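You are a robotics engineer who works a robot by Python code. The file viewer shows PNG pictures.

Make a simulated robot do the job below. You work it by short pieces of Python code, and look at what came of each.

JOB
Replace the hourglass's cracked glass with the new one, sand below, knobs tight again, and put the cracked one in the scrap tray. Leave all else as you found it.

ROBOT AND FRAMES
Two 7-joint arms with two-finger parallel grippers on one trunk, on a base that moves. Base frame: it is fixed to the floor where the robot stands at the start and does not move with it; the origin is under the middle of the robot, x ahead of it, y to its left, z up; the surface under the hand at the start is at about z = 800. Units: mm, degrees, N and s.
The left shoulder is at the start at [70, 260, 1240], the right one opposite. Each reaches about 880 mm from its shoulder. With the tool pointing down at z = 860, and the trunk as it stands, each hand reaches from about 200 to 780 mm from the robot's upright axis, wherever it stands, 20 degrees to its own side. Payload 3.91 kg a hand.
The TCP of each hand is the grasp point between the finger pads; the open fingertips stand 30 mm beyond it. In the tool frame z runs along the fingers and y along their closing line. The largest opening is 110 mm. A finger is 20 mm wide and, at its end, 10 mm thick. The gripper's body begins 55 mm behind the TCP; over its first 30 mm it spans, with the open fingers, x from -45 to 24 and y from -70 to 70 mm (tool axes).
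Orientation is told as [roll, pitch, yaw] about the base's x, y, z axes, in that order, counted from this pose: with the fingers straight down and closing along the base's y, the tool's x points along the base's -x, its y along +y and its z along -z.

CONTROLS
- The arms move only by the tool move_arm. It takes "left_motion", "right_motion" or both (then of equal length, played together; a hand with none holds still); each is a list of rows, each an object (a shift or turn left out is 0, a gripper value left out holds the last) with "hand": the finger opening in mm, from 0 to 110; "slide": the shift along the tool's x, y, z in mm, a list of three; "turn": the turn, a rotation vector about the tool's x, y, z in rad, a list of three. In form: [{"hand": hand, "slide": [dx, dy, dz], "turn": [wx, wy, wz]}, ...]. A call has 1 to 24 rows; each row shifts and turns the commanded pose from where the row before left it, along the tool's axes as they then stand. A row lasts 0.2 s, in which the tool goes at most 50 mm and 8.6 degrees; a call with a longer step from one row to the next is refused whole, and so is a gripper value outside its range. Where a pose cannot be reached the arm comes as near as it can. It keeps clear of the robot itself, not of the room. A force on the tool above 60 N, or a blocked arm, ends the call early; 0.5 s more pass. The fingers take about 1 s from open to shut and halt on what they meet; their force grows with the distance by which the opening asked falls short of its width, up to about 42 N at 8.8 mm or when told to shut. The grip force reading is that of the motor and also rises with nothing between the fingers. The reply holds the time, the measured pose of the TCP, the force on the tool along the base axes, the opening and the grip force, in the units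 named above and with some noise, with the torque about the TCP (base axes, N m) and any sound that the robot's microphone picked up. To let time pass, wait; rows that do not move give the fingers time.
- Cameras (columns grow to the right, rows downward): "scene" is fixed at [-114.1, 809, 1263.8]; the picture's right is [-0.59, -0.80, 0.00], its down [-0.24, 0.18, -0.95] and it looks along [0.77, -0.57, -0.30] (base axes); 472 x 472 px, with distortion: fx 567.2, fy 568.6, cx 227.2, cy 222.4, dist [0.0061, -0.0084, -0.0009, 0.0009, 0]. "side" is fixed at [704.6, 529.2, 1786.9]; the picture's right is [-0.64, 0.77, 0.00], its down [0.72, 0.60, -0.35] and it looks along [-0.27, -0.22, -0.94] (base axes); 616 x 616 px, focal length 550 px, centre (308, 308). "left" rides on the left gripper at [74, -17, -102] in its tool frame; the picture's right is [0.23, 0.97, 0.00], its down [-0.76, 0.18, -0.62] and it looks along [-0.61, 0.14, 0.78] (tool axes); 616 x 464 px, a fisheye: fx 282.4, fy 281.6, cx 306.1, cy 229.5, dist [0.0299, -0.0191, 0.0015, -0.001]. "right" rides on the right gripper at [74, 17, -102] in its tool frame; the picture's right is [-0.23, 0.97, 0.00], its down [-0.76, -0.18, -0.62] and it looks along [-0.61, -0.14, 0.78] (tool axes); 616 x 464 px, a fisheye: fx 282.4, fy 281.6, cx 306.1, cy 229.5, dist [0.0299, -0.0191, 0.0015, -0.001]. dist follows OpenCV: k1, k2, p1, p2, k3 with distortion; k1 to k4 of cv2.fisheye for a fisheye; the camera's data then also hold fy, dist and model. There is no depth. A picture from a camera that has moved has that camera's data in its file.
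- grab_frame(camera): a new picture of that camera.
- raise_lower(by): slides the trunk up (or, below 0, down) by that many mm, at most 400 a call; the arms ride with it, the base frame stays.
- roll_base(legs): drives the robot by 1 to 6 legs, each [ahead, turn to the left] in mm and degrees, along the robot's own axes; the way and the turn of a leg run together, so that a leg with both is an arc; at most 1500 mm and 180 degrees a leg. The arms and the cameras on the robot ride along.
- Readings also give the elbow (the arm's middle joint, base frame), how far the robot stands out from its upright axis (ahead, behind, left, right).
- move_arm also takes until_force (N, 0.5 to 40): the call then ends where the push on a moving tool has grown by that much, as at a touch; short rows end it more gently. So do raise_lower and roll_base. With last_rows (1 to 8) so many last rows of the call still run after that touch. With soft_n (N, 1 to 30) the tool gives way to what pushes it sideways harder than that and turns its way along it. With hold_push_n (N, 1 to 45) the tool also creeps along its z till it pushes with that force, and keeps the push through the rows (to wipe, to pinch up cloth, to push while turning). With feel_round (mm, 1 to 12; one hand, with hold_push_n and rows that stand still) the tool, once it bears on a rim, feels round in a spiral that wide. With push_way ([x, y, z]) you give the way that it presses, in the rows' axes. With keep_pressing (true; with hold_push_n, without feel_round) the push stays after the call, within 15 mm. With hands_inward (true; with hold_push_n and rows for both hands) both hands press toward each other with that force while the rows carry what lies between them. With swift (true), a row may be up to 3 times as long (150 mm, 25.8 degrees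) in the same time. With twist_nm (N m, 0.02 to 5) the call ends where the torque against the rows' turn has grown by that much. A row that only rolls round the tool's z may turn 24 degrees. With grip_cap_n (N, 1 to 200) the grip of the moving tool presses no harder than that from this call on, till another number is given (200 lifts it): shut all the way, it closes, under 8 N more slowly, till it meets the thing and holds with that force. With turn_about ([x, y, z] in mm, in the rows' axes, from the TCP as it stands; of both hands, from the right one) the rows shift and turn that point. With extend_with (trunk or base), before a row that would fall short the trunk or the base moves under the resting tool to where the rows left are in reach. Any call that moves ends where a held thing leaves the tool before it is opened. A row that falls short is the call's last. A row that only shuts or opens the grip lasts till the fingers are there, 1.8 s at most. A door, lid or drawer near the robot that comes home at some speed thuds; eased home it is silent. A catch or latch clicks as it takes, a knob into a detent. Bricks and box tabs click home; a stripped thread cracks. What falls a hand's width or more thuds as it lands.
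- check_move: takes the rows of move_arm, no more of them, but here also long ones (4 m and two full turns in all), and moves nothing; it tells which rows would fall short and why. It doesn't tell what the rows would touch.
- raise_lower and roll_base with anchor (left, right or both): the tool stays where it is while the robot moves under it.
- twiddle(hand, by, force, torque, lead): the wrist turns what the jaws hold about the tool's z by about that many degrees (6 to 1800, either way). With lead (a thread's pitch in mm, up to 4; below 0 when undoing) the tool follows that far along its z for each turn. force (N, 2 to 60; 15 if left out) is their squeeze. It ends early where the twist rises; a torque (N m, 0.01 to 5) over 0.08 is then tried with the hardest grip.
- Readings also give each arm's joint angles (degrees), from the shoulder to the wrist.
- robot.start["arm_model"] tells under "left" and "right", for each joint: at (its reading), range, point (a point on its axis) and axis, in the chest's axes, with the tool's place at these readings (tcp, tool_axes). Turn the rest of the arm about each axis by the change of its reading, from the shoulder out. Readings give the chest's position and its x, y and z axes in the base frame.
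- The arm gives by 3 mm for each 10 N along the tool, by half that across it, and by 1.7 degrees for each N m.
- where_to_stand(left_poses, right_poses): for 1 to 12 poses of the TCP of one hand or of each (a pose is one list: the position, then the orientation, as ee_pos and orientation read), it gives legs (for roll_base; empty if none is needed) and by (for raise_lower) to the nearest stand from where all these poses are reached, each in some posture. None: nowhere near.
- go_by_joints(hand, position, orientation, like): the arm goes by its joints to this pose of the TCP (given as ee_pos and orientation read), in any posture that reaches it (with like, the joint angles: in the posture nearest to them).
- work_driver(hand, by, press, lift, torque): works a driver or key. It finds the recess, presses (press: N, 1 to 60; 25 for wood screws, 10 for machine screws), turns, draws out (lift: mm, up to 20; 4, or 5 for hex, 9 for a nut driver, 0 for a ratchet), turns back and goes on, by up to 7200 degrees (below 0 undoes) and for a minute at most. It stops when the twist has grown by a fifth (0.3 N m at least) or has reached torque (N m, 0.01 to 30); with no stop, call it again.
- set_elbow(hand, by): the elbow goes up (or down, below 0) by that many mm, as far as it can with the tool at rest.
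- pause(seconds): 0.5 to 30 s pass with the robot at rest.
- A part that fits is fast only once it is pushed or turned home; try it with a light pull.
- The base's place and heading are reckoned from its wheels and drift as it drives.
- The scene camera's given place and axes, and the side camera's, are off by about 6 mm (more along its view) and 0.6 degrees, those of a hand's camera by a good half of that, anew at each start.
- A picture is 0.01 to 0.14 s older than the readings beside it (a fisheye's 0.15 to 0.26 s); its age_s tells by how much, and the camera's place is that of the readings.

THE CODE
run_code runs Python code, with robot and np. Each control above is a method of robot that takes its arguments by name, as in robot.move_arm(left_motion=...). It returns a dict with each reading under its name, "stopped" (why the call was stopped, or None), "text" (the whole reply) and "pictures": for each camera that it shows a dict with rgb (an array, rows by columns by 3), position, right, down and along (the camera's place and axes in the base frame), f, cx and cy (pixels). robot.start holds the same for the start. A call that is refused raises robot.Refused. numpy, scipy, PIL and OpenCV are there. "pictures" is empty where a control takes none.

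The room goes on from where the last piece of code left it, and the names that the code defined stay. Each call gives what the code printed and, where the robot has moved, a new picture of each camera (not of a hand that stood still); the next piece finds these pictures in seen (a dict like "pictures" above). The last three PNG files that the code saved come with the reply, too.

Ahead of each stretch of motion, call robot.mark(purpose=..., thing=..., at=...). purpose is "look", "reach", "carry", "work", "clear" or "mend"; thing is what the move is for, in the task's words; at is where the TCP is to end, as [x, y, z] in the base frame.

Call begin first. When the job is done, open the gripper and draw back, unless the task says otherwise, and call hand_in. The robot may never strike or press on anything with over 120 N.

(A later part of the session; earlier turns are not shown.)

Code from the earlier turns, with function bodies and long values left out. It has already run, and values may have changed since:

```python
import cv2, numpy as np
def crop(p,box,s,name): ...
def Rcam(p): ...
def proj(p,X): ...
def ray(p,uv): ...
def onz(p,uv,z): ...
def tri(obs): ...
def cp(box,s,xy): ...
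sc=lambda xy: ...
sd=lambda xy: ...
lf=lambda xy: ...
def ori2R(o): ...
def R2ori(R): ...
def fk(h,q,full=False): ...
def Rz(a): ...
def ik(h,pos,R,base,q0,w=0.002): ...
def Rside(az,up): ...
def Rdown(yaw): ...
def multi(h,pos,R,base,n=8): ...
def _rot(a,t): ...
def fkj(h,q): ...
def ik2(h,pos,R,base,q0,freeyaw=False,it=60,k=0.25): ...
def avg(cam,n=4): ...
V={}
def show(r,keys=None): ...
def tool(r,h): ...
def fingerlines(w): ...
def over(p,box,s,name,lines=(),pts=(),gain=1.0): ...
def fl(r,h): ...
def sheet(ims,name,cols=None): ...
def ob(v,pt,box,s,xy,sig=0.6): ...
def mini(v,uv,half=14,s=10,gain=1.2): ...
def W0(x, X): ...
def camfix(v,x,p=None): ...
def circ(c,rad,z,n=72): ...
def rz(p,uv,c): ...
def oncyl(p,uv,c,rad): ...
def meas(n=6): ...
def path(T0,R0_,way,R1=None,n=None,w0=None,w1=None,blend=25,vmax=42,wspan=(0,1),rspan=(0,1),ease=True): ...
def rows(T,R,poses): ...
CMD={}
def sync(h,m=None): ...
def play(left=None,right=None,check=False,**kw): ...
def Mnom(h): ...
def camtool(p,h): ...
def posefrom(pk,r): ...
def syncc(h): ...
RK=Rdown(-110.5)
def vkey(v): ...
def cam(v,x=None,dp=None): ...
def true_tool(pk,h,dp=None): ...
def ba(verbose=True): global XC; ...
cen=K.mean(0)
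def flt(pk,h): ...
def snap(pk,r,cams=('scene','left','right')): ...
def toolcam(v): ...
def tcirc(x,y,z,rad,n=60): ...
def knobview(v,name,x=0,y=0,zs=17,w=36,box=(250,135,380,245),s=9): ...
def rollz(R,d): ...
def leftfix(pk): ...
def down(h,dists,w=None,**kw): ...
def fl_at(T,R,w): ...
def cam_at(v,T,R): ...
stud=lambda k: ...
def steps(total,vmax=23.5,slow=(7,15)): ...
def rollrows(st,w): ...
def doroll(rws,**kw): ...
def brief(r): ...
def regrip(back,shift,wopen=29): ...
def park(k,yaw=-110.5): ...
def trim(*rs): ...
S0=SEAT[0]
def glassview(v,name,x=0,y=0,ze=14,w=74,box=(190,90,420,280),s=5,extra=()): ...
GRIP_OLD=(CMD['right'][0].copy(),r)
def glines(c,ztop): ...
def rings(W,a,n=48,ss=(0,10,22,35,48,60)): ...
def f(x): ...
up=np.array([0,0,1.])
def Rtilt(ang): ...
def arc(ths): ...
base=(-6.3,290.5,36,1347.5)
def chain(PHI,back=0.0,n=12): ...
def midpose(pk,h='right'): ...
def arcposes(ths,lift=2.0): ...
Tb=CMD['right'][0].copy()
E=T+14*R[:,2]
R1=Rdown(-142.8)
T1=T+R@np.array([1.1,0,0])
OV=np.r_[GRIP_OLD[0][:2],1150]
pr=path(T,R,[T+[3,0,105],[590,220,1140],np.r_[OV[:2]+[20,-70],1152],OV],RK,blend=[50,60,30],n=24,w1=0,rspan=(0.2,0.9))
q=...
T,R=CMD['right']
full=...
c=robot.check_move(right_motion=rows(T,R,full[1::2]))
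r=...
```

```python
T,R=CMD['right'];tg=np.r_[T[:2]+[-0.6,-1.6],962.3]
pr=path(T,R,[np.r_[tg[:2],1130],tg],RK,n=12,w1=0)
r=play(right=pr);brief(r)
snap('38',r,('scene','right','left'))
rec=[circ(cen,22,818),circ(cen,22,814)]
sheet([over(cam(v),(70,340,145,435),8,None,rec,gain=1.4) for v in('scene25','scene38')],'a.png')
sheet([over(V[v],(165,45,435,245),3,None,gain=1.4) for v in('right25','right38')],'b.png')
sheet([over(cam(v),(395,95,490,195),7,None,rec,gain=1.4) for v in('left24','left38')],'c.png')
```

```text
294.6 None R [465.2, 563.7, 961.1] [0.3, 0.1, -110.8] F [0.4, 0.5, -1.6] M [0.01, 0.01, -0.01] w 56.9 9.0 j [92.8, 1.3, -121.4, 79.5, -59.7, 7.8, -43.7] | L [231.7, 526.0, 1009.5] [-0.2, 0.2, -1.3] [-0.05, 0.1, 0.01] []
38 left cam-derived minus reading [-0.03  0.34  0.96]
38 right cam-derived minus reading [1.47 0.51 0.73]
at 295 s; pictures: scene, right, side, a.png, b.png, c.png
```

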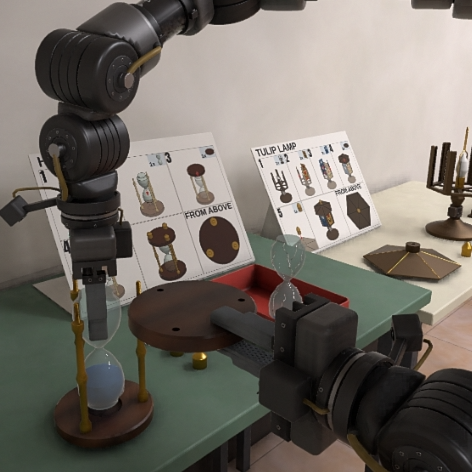

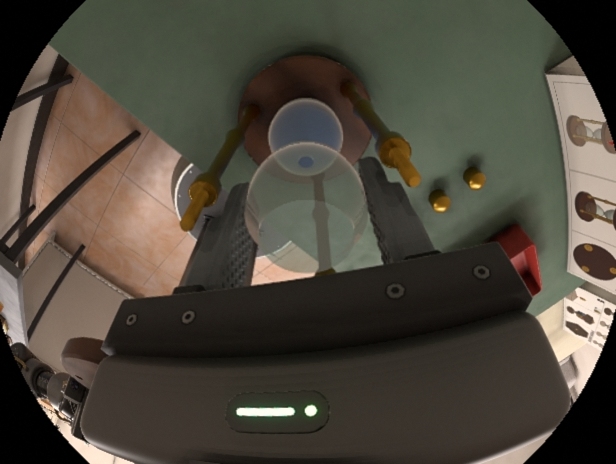

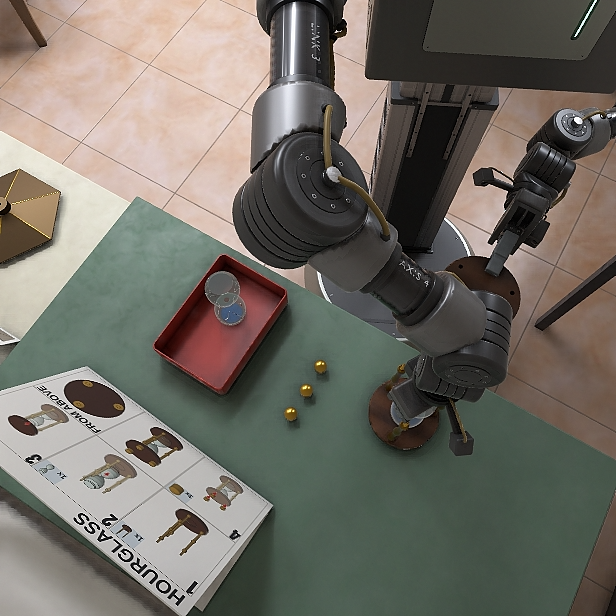

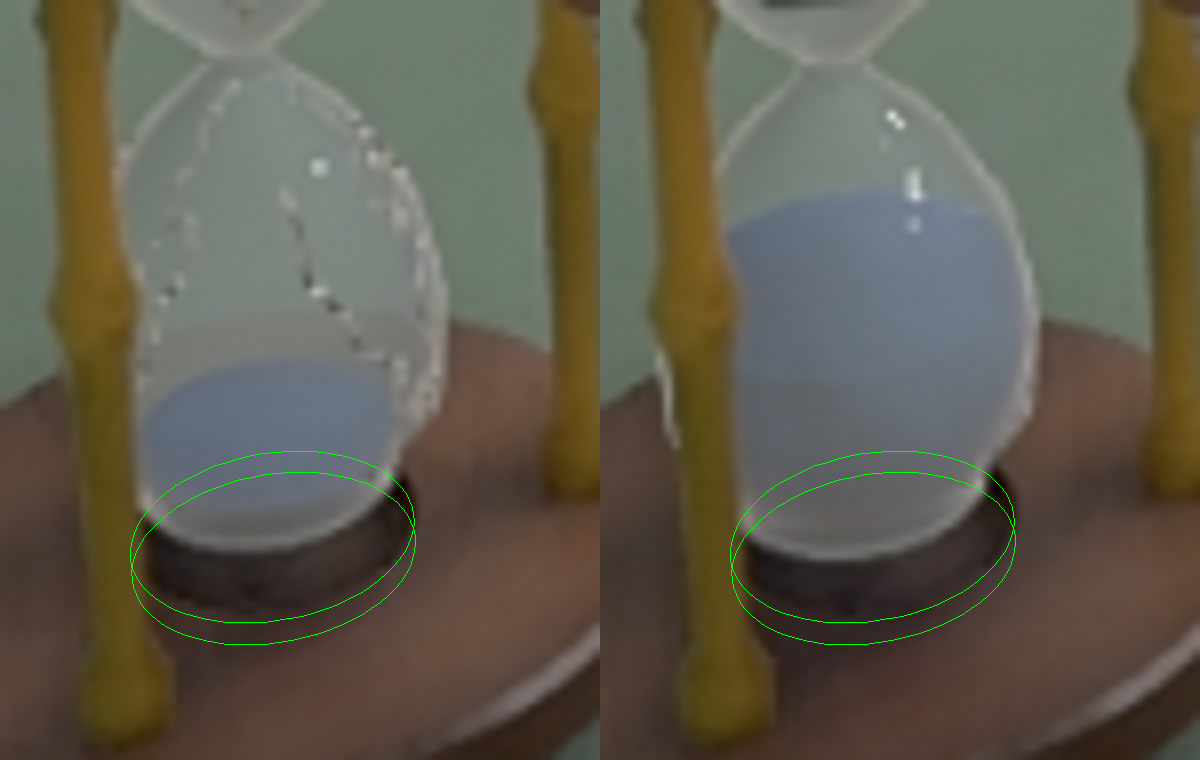

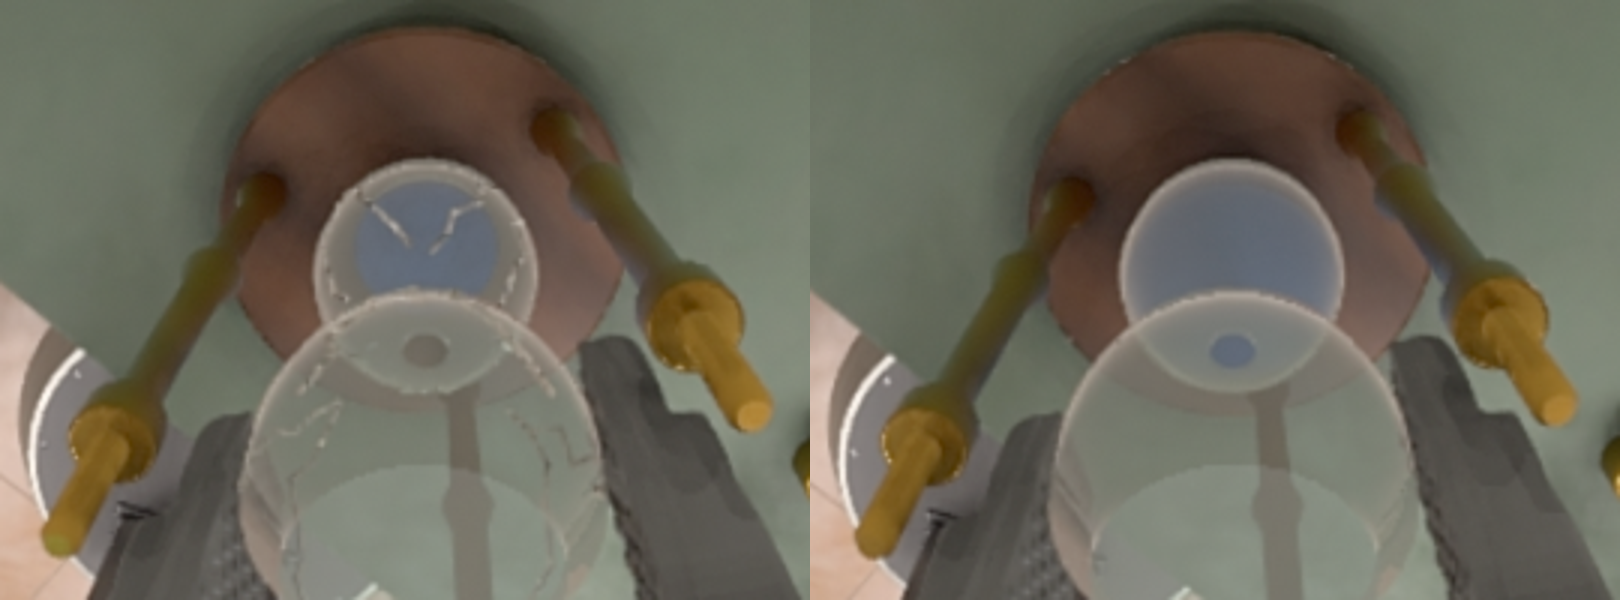

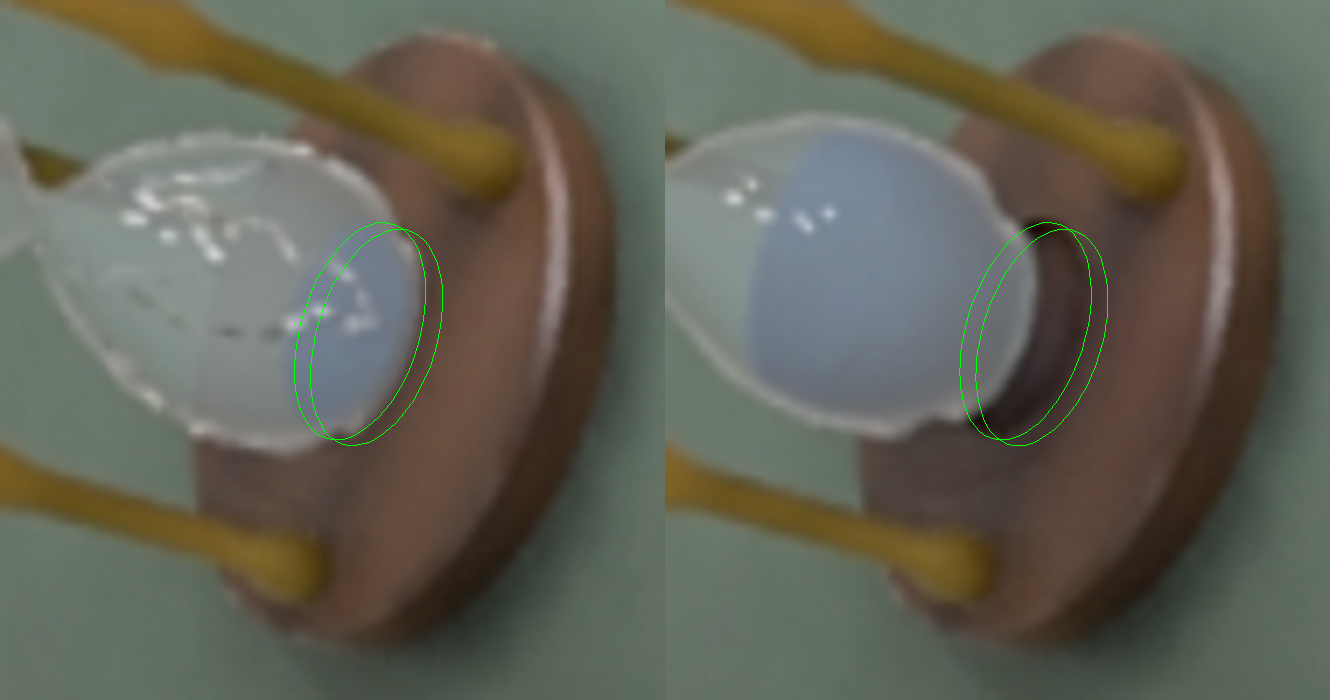

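```python
T,R=CMD['right'];T1=T+R@np.array([-0.9,0,0])
r=play(right=[(T1-[0,0,d],R,0) for d in (2,5,7.5,9.5,11,12.5,14,15.5,17)],until_force=3);brief(r)
snap('39',r,('scene','right','left'))
sheet([over(cam(v),(70,340,145,435),8,None,rec,gain=1.4) for v in('scene24','scene39')],'a.png')
sheet([over(V[v],(165,45,435,255),3,None,gain=1.4) for v in('right24','right39')],'b.png')
sheet([over(cam(v),(395,95,490,195),7,None,rec,gain=1.4) for v in('left24','left39')],'c.png')
```

```text
296.8 stopped in row 9 (right hand): the force on the tool changed by as much as was asked; the commanded pose now lies on the row's line, as far along as the tool got R [466.2, 562.5, 949.6] [0.3, 0.1, -110.8] F [-0.2, 0.3, -1.5] M [0.01, 0.02, 0.0] w 56.9 8.9 j [91.4, 1.0, -121.9, 78.6, -59.0, 7.1, -44.2] | L [231.6, 526.0, 1009.5] [-0.4, 0.0, -1.3] [0.01, 0.09, 0.0] []
39 left cam-derived minus reading [-0.03  0.34  0.96]
39 right cam-derived minus reading [-0.66 -0.39  0.  ]
at 297 s; pictures: scene, right, side, a.png, b.png, c.png
```

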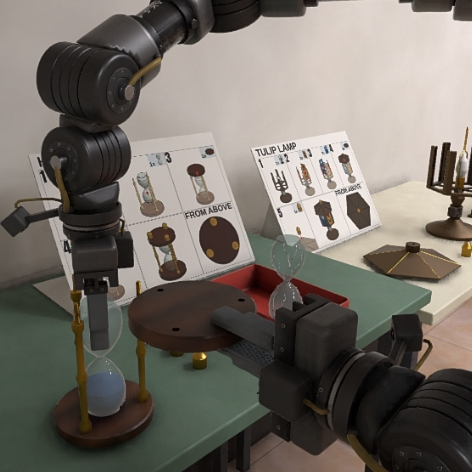

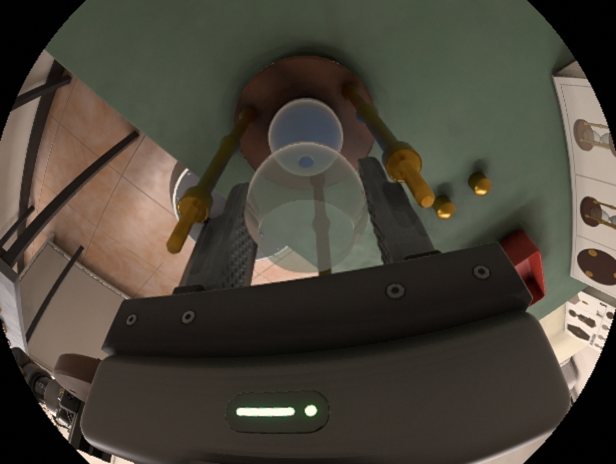

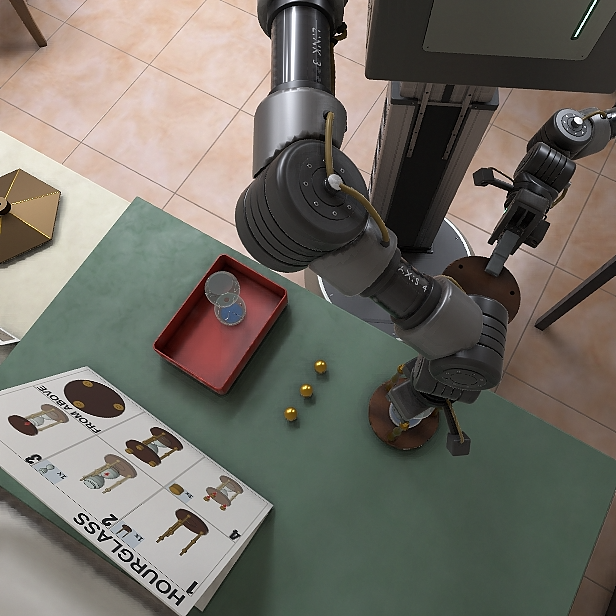

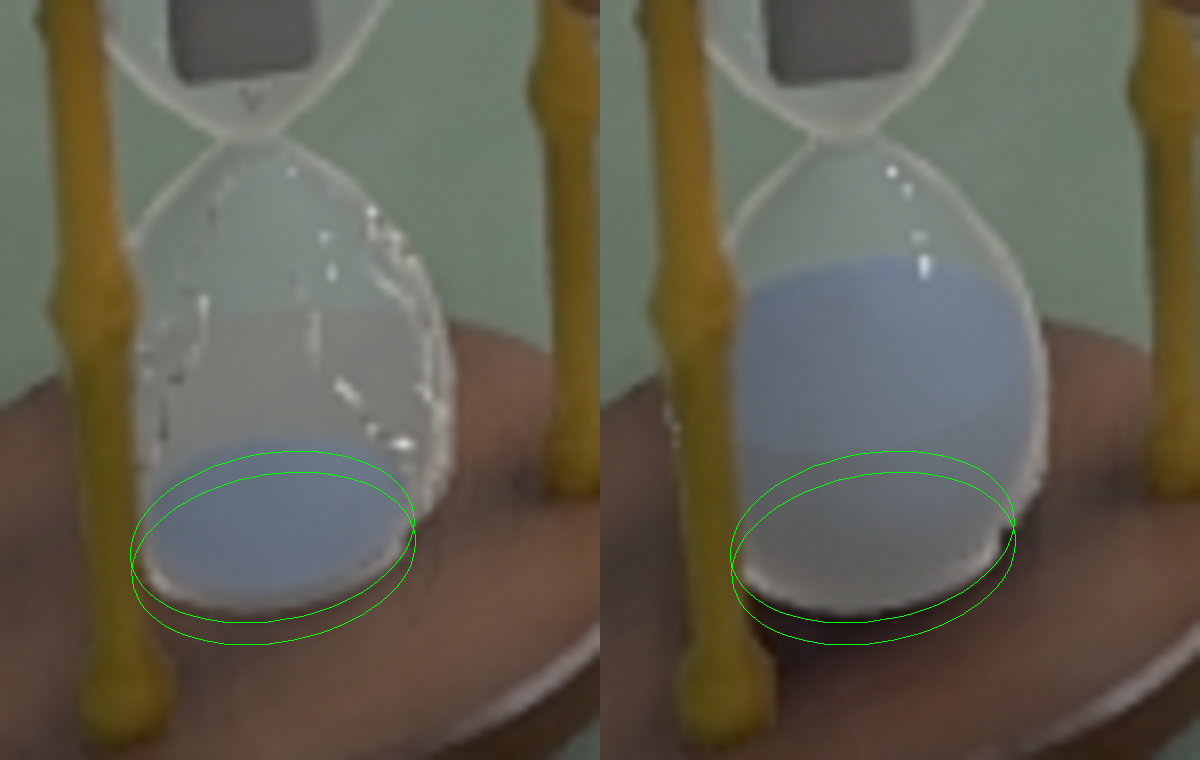

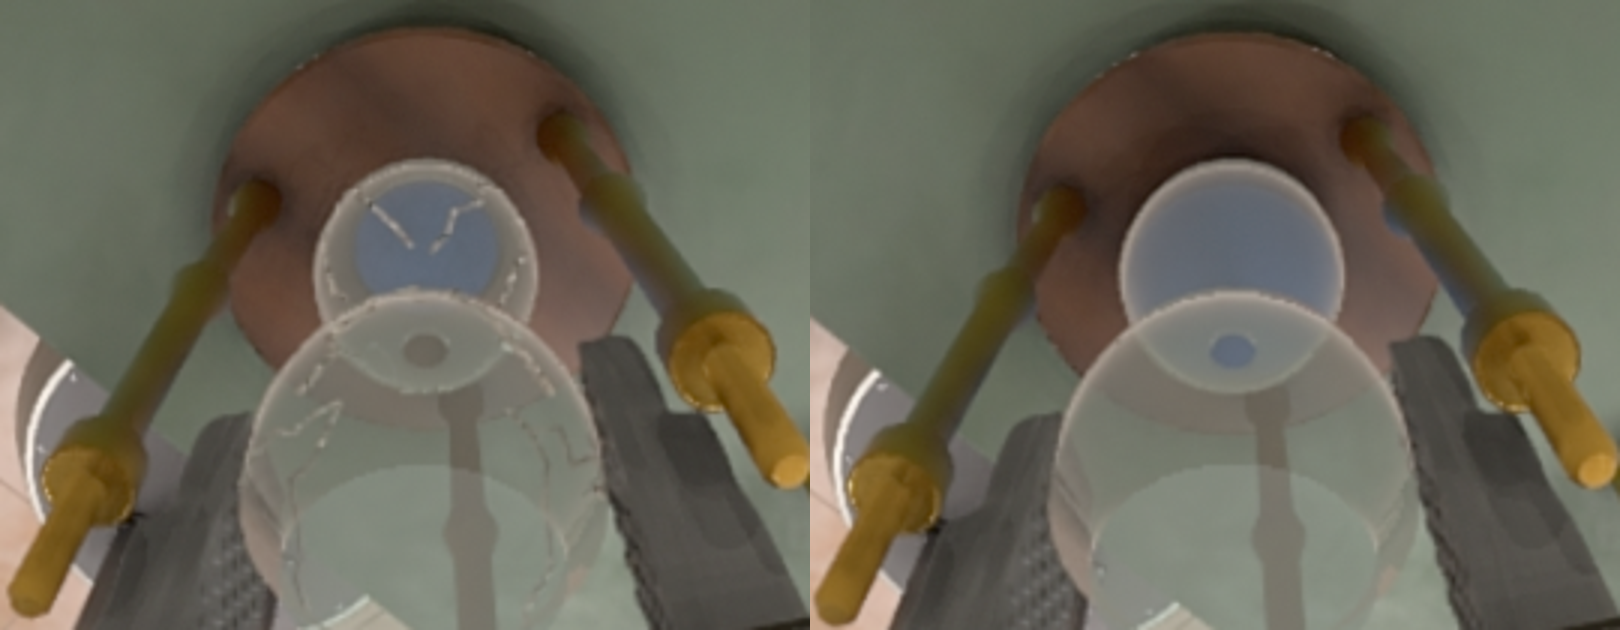

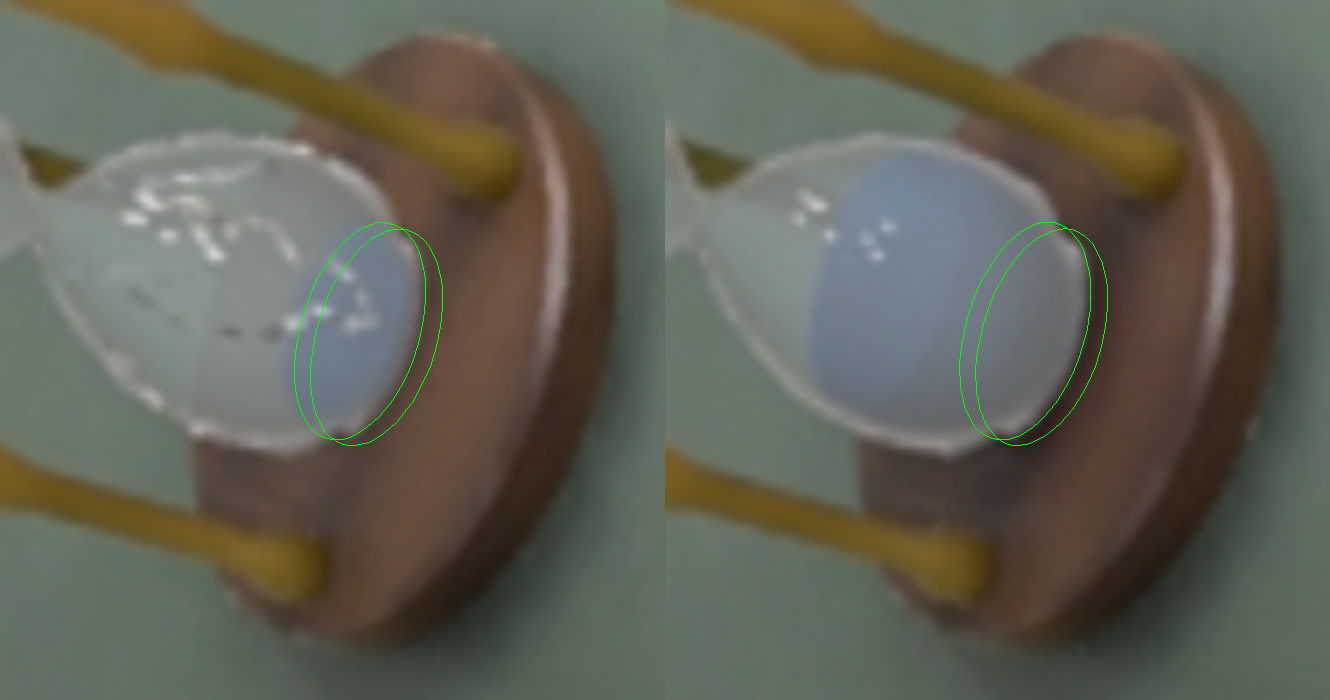

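```python
T=np.r_[T1[:2],948.5];R=RK;CMD['right']=(T,R)
robot.mark(purpose='clear',thing='new glass',at=[478,495,1095])
r=play(right=[(T,R,74)]);brief(r)
pr=path(T,R,[T+[0,0,140],[478,495,1098]],RK,n=11,blend=30,w1=74)
r=play(right=pr);brief(r)
snap('40',r,('scene','right','left'))
sheet([over(V[v],(55,265,160,440),5,None,gain=1.4) for v in('scene22','scene40')],'a.png')
```

```text
297.4 None R [466.3, 562.7, 949.4] [0.3, 0.1, -110.8] F [0.6, -0.6, -0.1] M [0.0, -0.02, 0.02] w 73.9 0.0 j [91.4, 1.0, -121.9, 78.4, -59.0, 7.1, -44.3] | L [231.5, 526.0, 1009.5] [-0.6, -0.1, -1.1] [0.01, 0.1, 0.02] []
299.9 None R [479.3, 498.2, 1098.7] [0.2, -0.1, -110.5] F [-0.7, 0.3, 0.0] M [0.0, 0.0, 0.02] w 73.9 0.0 j [108.1, 14.2, -114.1, 100.8, -67.9, 13.7, -37.8] | L [231.7, 525.7, 1009.6] [0.1, 0.3, -1.0] [0.01, 0.09, -0.01] []
40 left cam-derived minus reading [-0.03  0.35  0.98]
40 right cam-derived minus reading [-0.81 -1.59 -0.93]
at 300 s; pictures: scene, right, side, a.png
```

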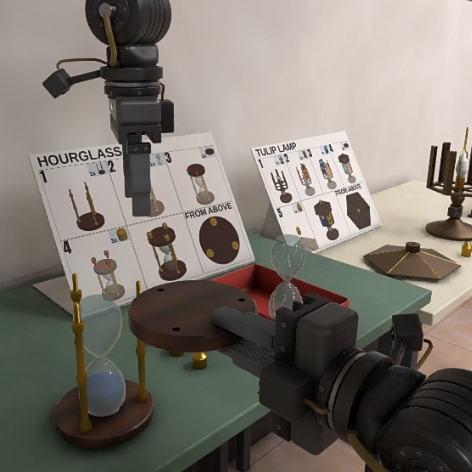

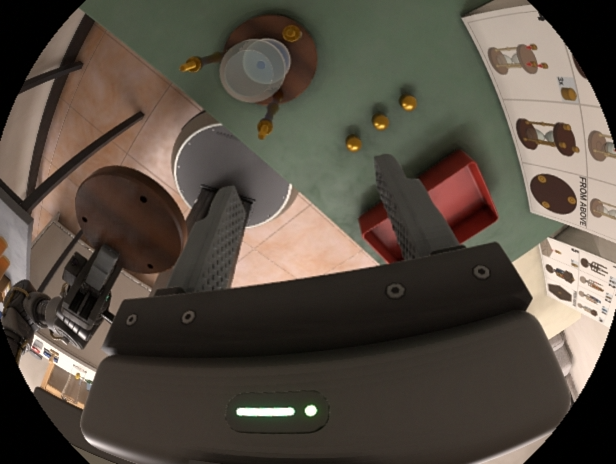

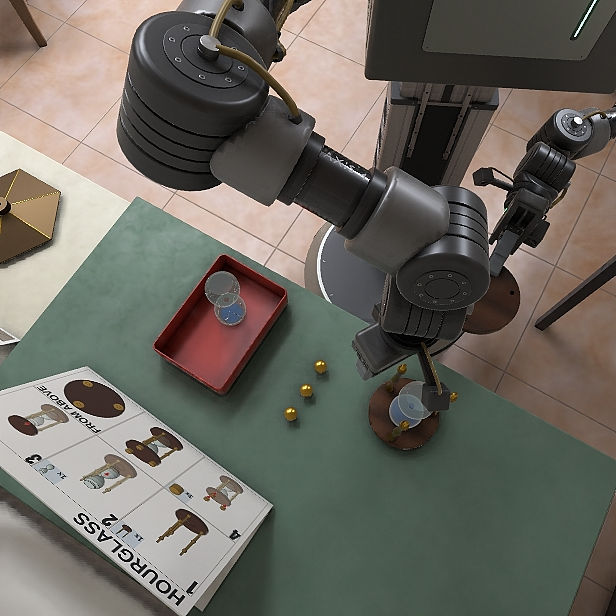

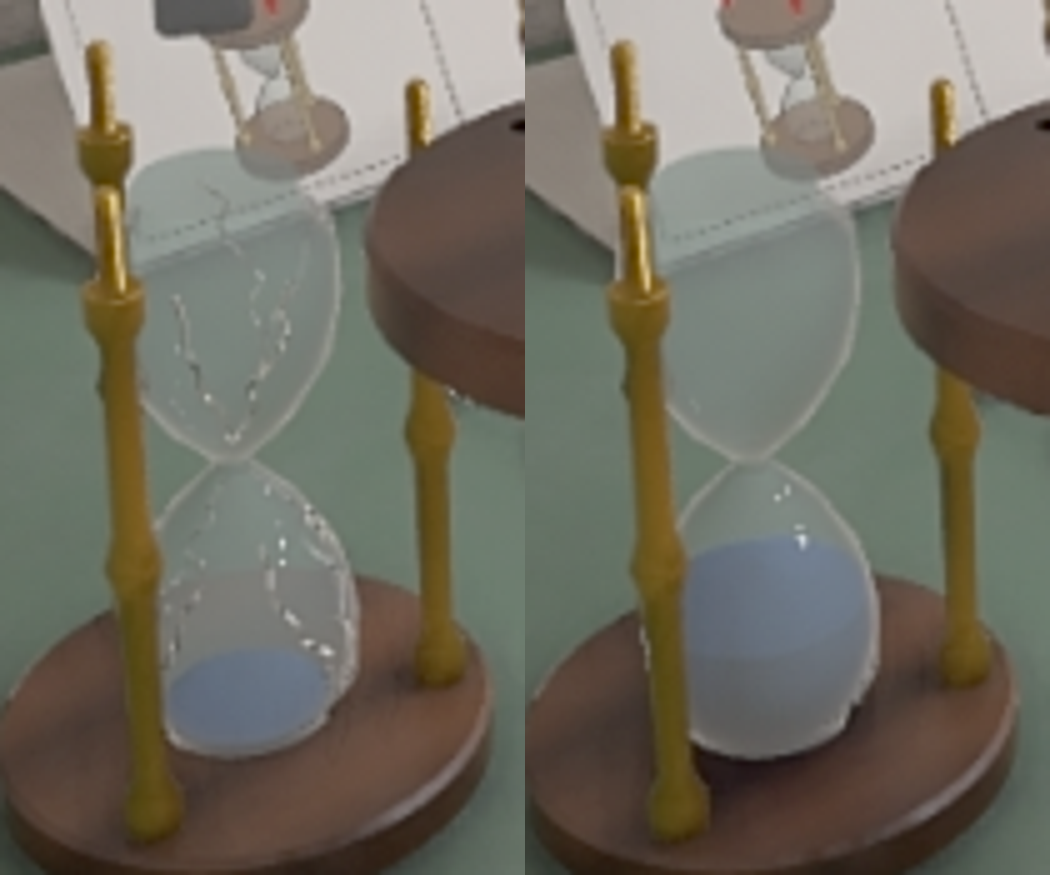

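```python
TL,RLc=CMD['left']
pl=path(TL,RLc,[S0+[0,0,42],S0+[0,0,28]],RLc,n=13,blend=8,w1=0)
robot.mark(purpose='carry',thing='hourglass top plate',at=[float(x) for x in S0])
r=play(left=pl);brief(r);print(r['left_orientation'],r['left_width'])
snap('41',r,('scene','right','left'))
over(V['right40'],(150,0,330,170),6,'a.png',gain=1.4);over(V['right41'],(150,0,330,170),6,'b.png',gain=1.5)
sheet([over(V[v],(290,50,410,270),4,None,gain=1.3) for v in('left20','left21','left41')],'c.png')
```

```text
303.0 None R [479.2, 498.4, 1098.4] [0.2, -0.2, -110.5] F [0.3, -0.6, 0.4] M [-0.04, 0.01, -0.02] w 73.9 0.1 j [108.0, 14.2, -114.1, 100.7, -67.9, 13.6, -37.9] | L [401.5, 552.9, 996.0] [0.5, 0.2, -1.3] [-0.01, 0.07, 0.0] []
[-90.2, -0.1, 99.5] 15.5
41 left cam-derived minus reading [0.07 1.14 1.11]
41 right cam-derived minus reading [-0.73 -1.54 -0.92]
at 303 s; pictures: scene, left, side, a.png, b.png, c.png
```

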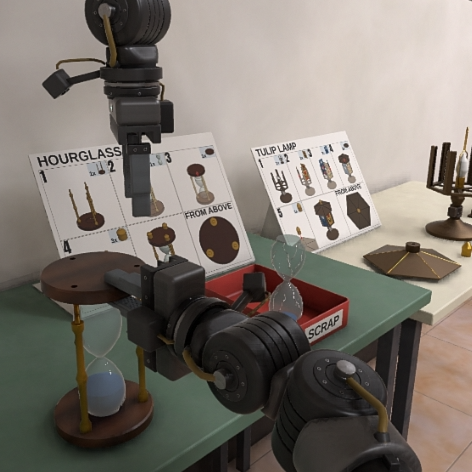

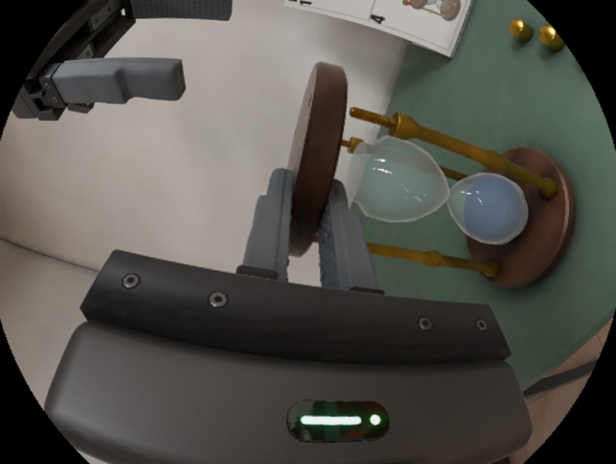

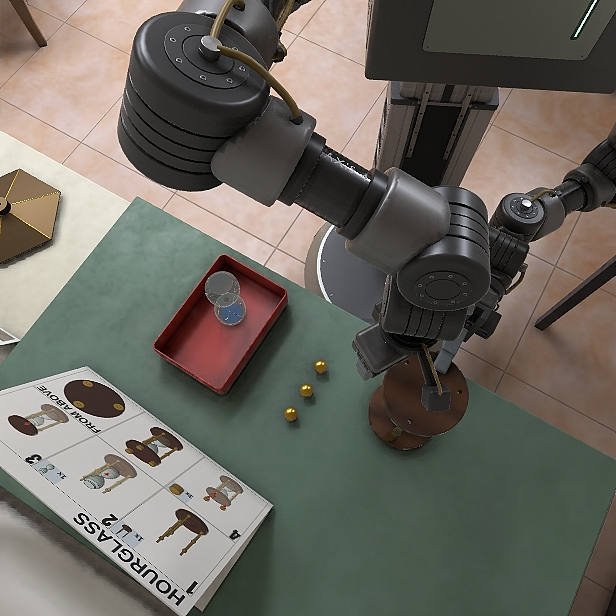

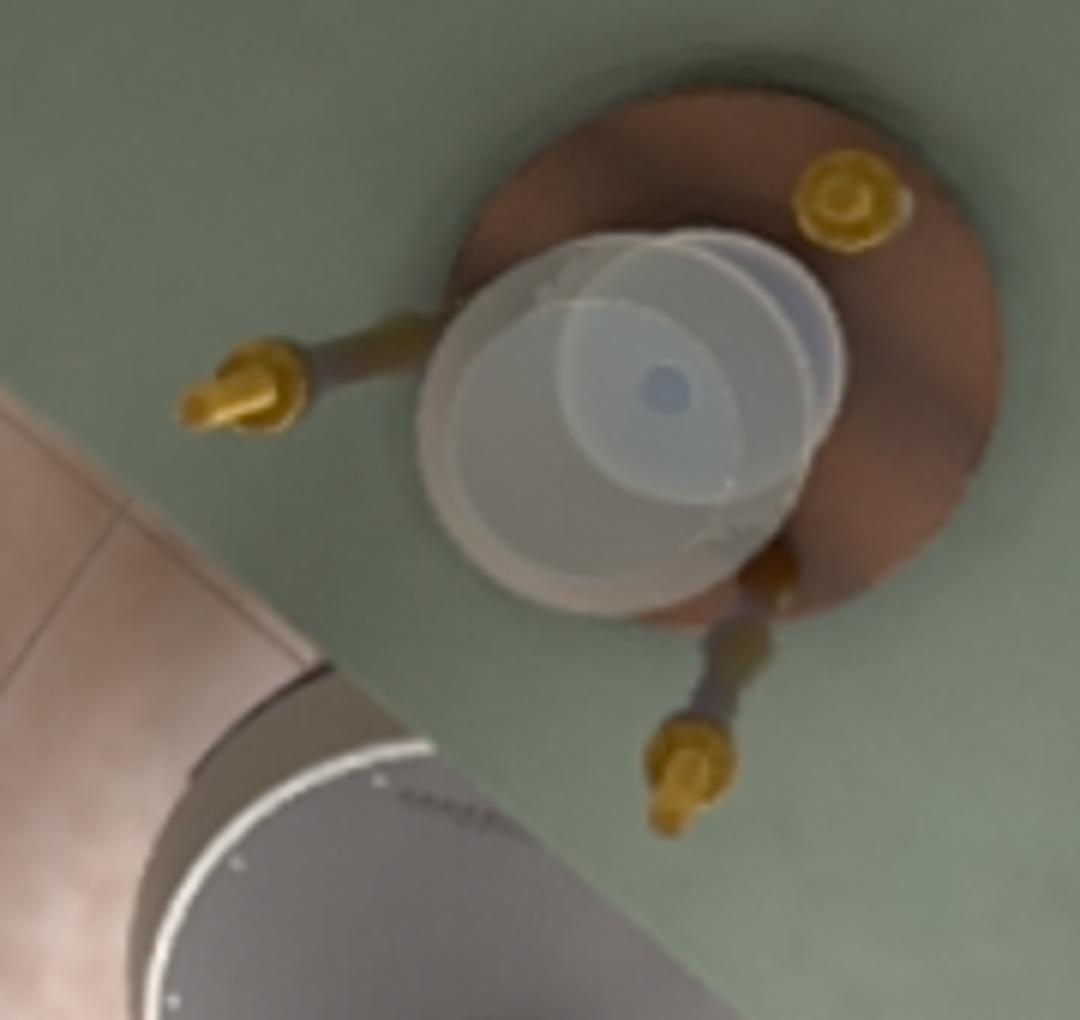

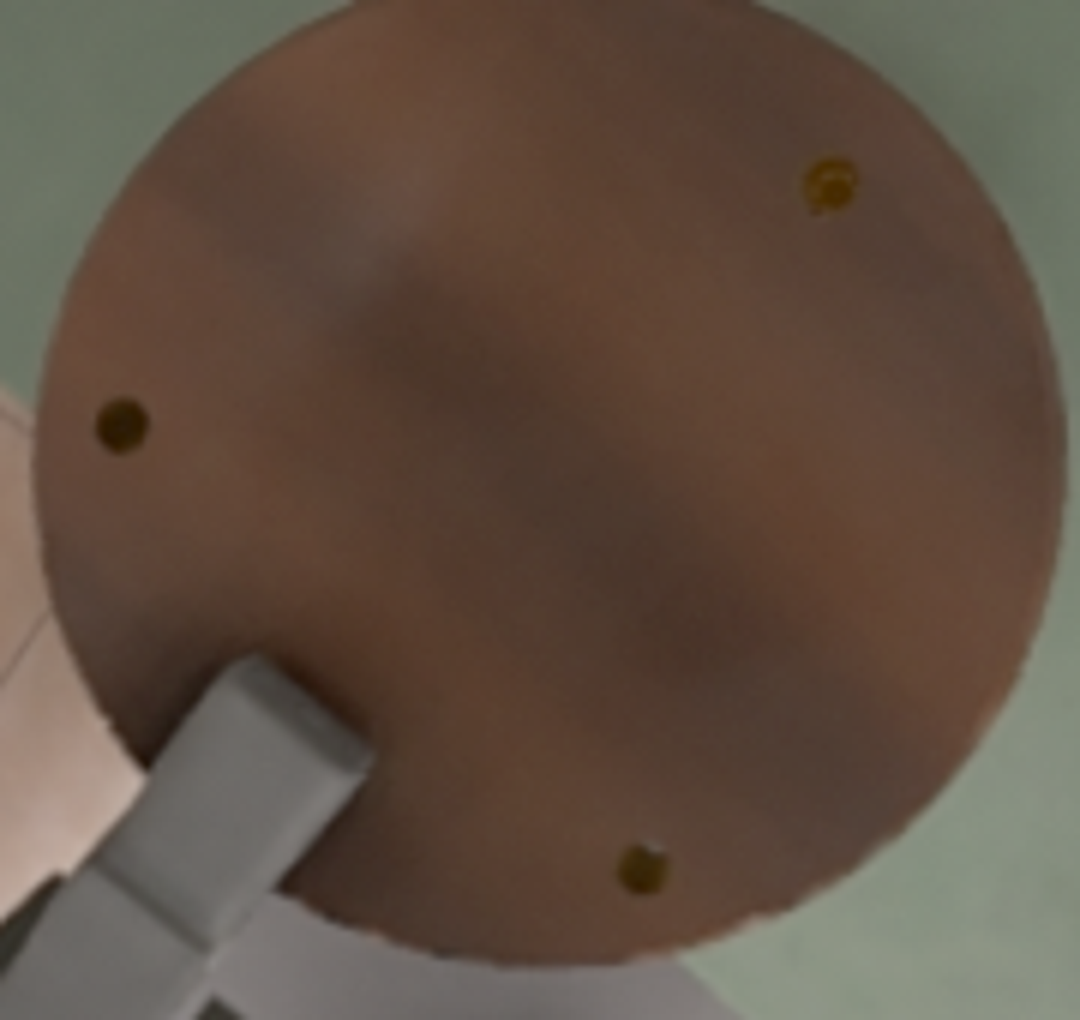

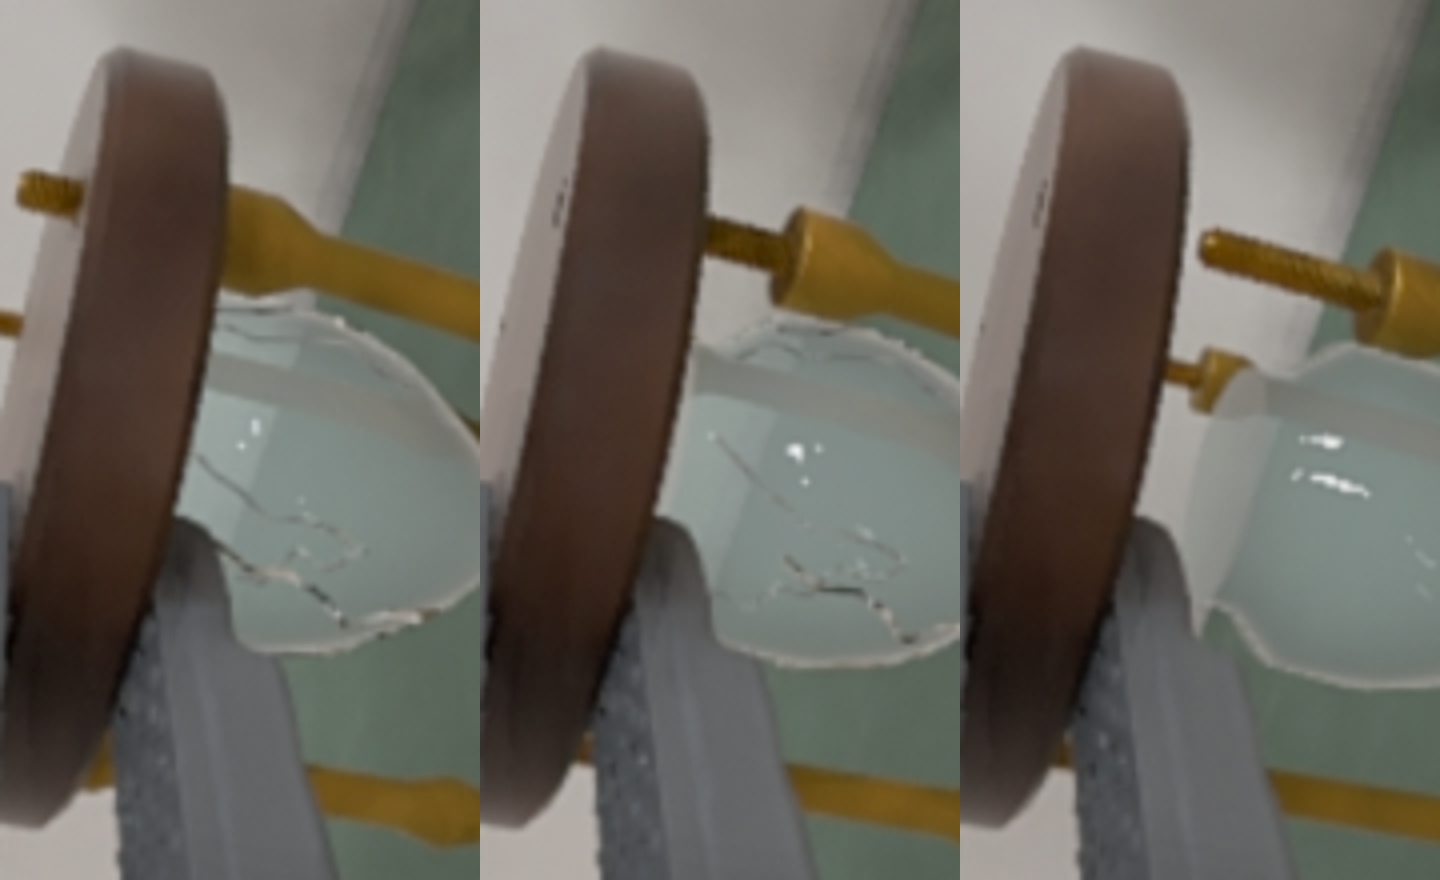

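```python
cR=cam_at('right40',*midpose('40'));q=lambda xy:cp((150,0),6,xy)
st={'A':(843,198),'B':(667,820),'C':(195,410)};ho={'A':(831,186),'B':(643,868),'C':(122,425)}
ST={k:onz(cR,q(st[k]),983.7) for k in st};HO={k:onz(cR,q(ho[k]),1004.2) for k in st}
for k in st:print(k,ST[k],HO[k],(HO[k]-ST[k])[:2])
print('radii',[np.linalg.norm((D[k]-np.mean(list(D.values()),0))) for D in (ST,HO) for k in st])
print('glass top',onz(cR,q((595,438)),962),np.mean(list(ST.values()),0))
```

```text
A [513.21 567.63 983.7 ] [ 513.61  568.64 1004.2 ] [0.4  1.02]
B [448.03 514.54 983.7 ] [ 448.65  515.54 1004.2 ] [0.63 1.01]
C [434.15 597.14 983.7 ] [ 434.28  598.51 1004.2 ] [0.13 1.38]
radii [np.float64(48.72115897061236), np.float64(48.355611885972515), np.float64(48.5395486763467), np.float64(48.71701292378814), np.float64(48.3895423110839), np.float64(48.890053768084385)]
glass top [466.95 560.89 962.  ] [465.13 559.77 983.7 ]
at 303 s; pictures: none, as the robot has not moved
```

```python
TL,RLc=CMD['left'];S1=S0+[-0.35,-0.9,0]
dz=[26.5,25,23.5,22,20,17,13,9,6,4,2.5,1,0,-1,-2]
r=play(left=[(S1+[0,0,d],RLc,0) for d in dz],until_force=3);brief(r)
snap('42',r,('scene','right','left'))
over(V['right42'],(150,0,330,170),6,'b.png',gain=1.5)
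sheet([over(V[v],(270,50,400,270),5,None,gain=1.3) for v in('left20','left42')],'c.png')
```

```text
306.7 stopped in row 15 (left hand): the force on the tool changed by as much as was asked; the commanded pose now lies on the row's line, as far along as the tool got R [479.1, 498.3, 1098.3] [0.2, -0.2, -110.5] F [-0.2, 0.4, -0.2] M [-0.01, -0.03, 0.01] w 73.9 0.1 j [108.0, 14.2, -114.1, 100.7, -67.9, 13.6, -37.9] | L [401.3, 553.2, 968.0] [0.1, -0.1, 1.1] [0.01, -0.03, -0.01] []
42 left cam-derived minus reading [ 0.17 -0.51 -0.74]
42 right cam-derived minus reading [-0.83 -1.54 -0.82]
at 307 s; pictures: scene, left, side, b.png, c.png
```

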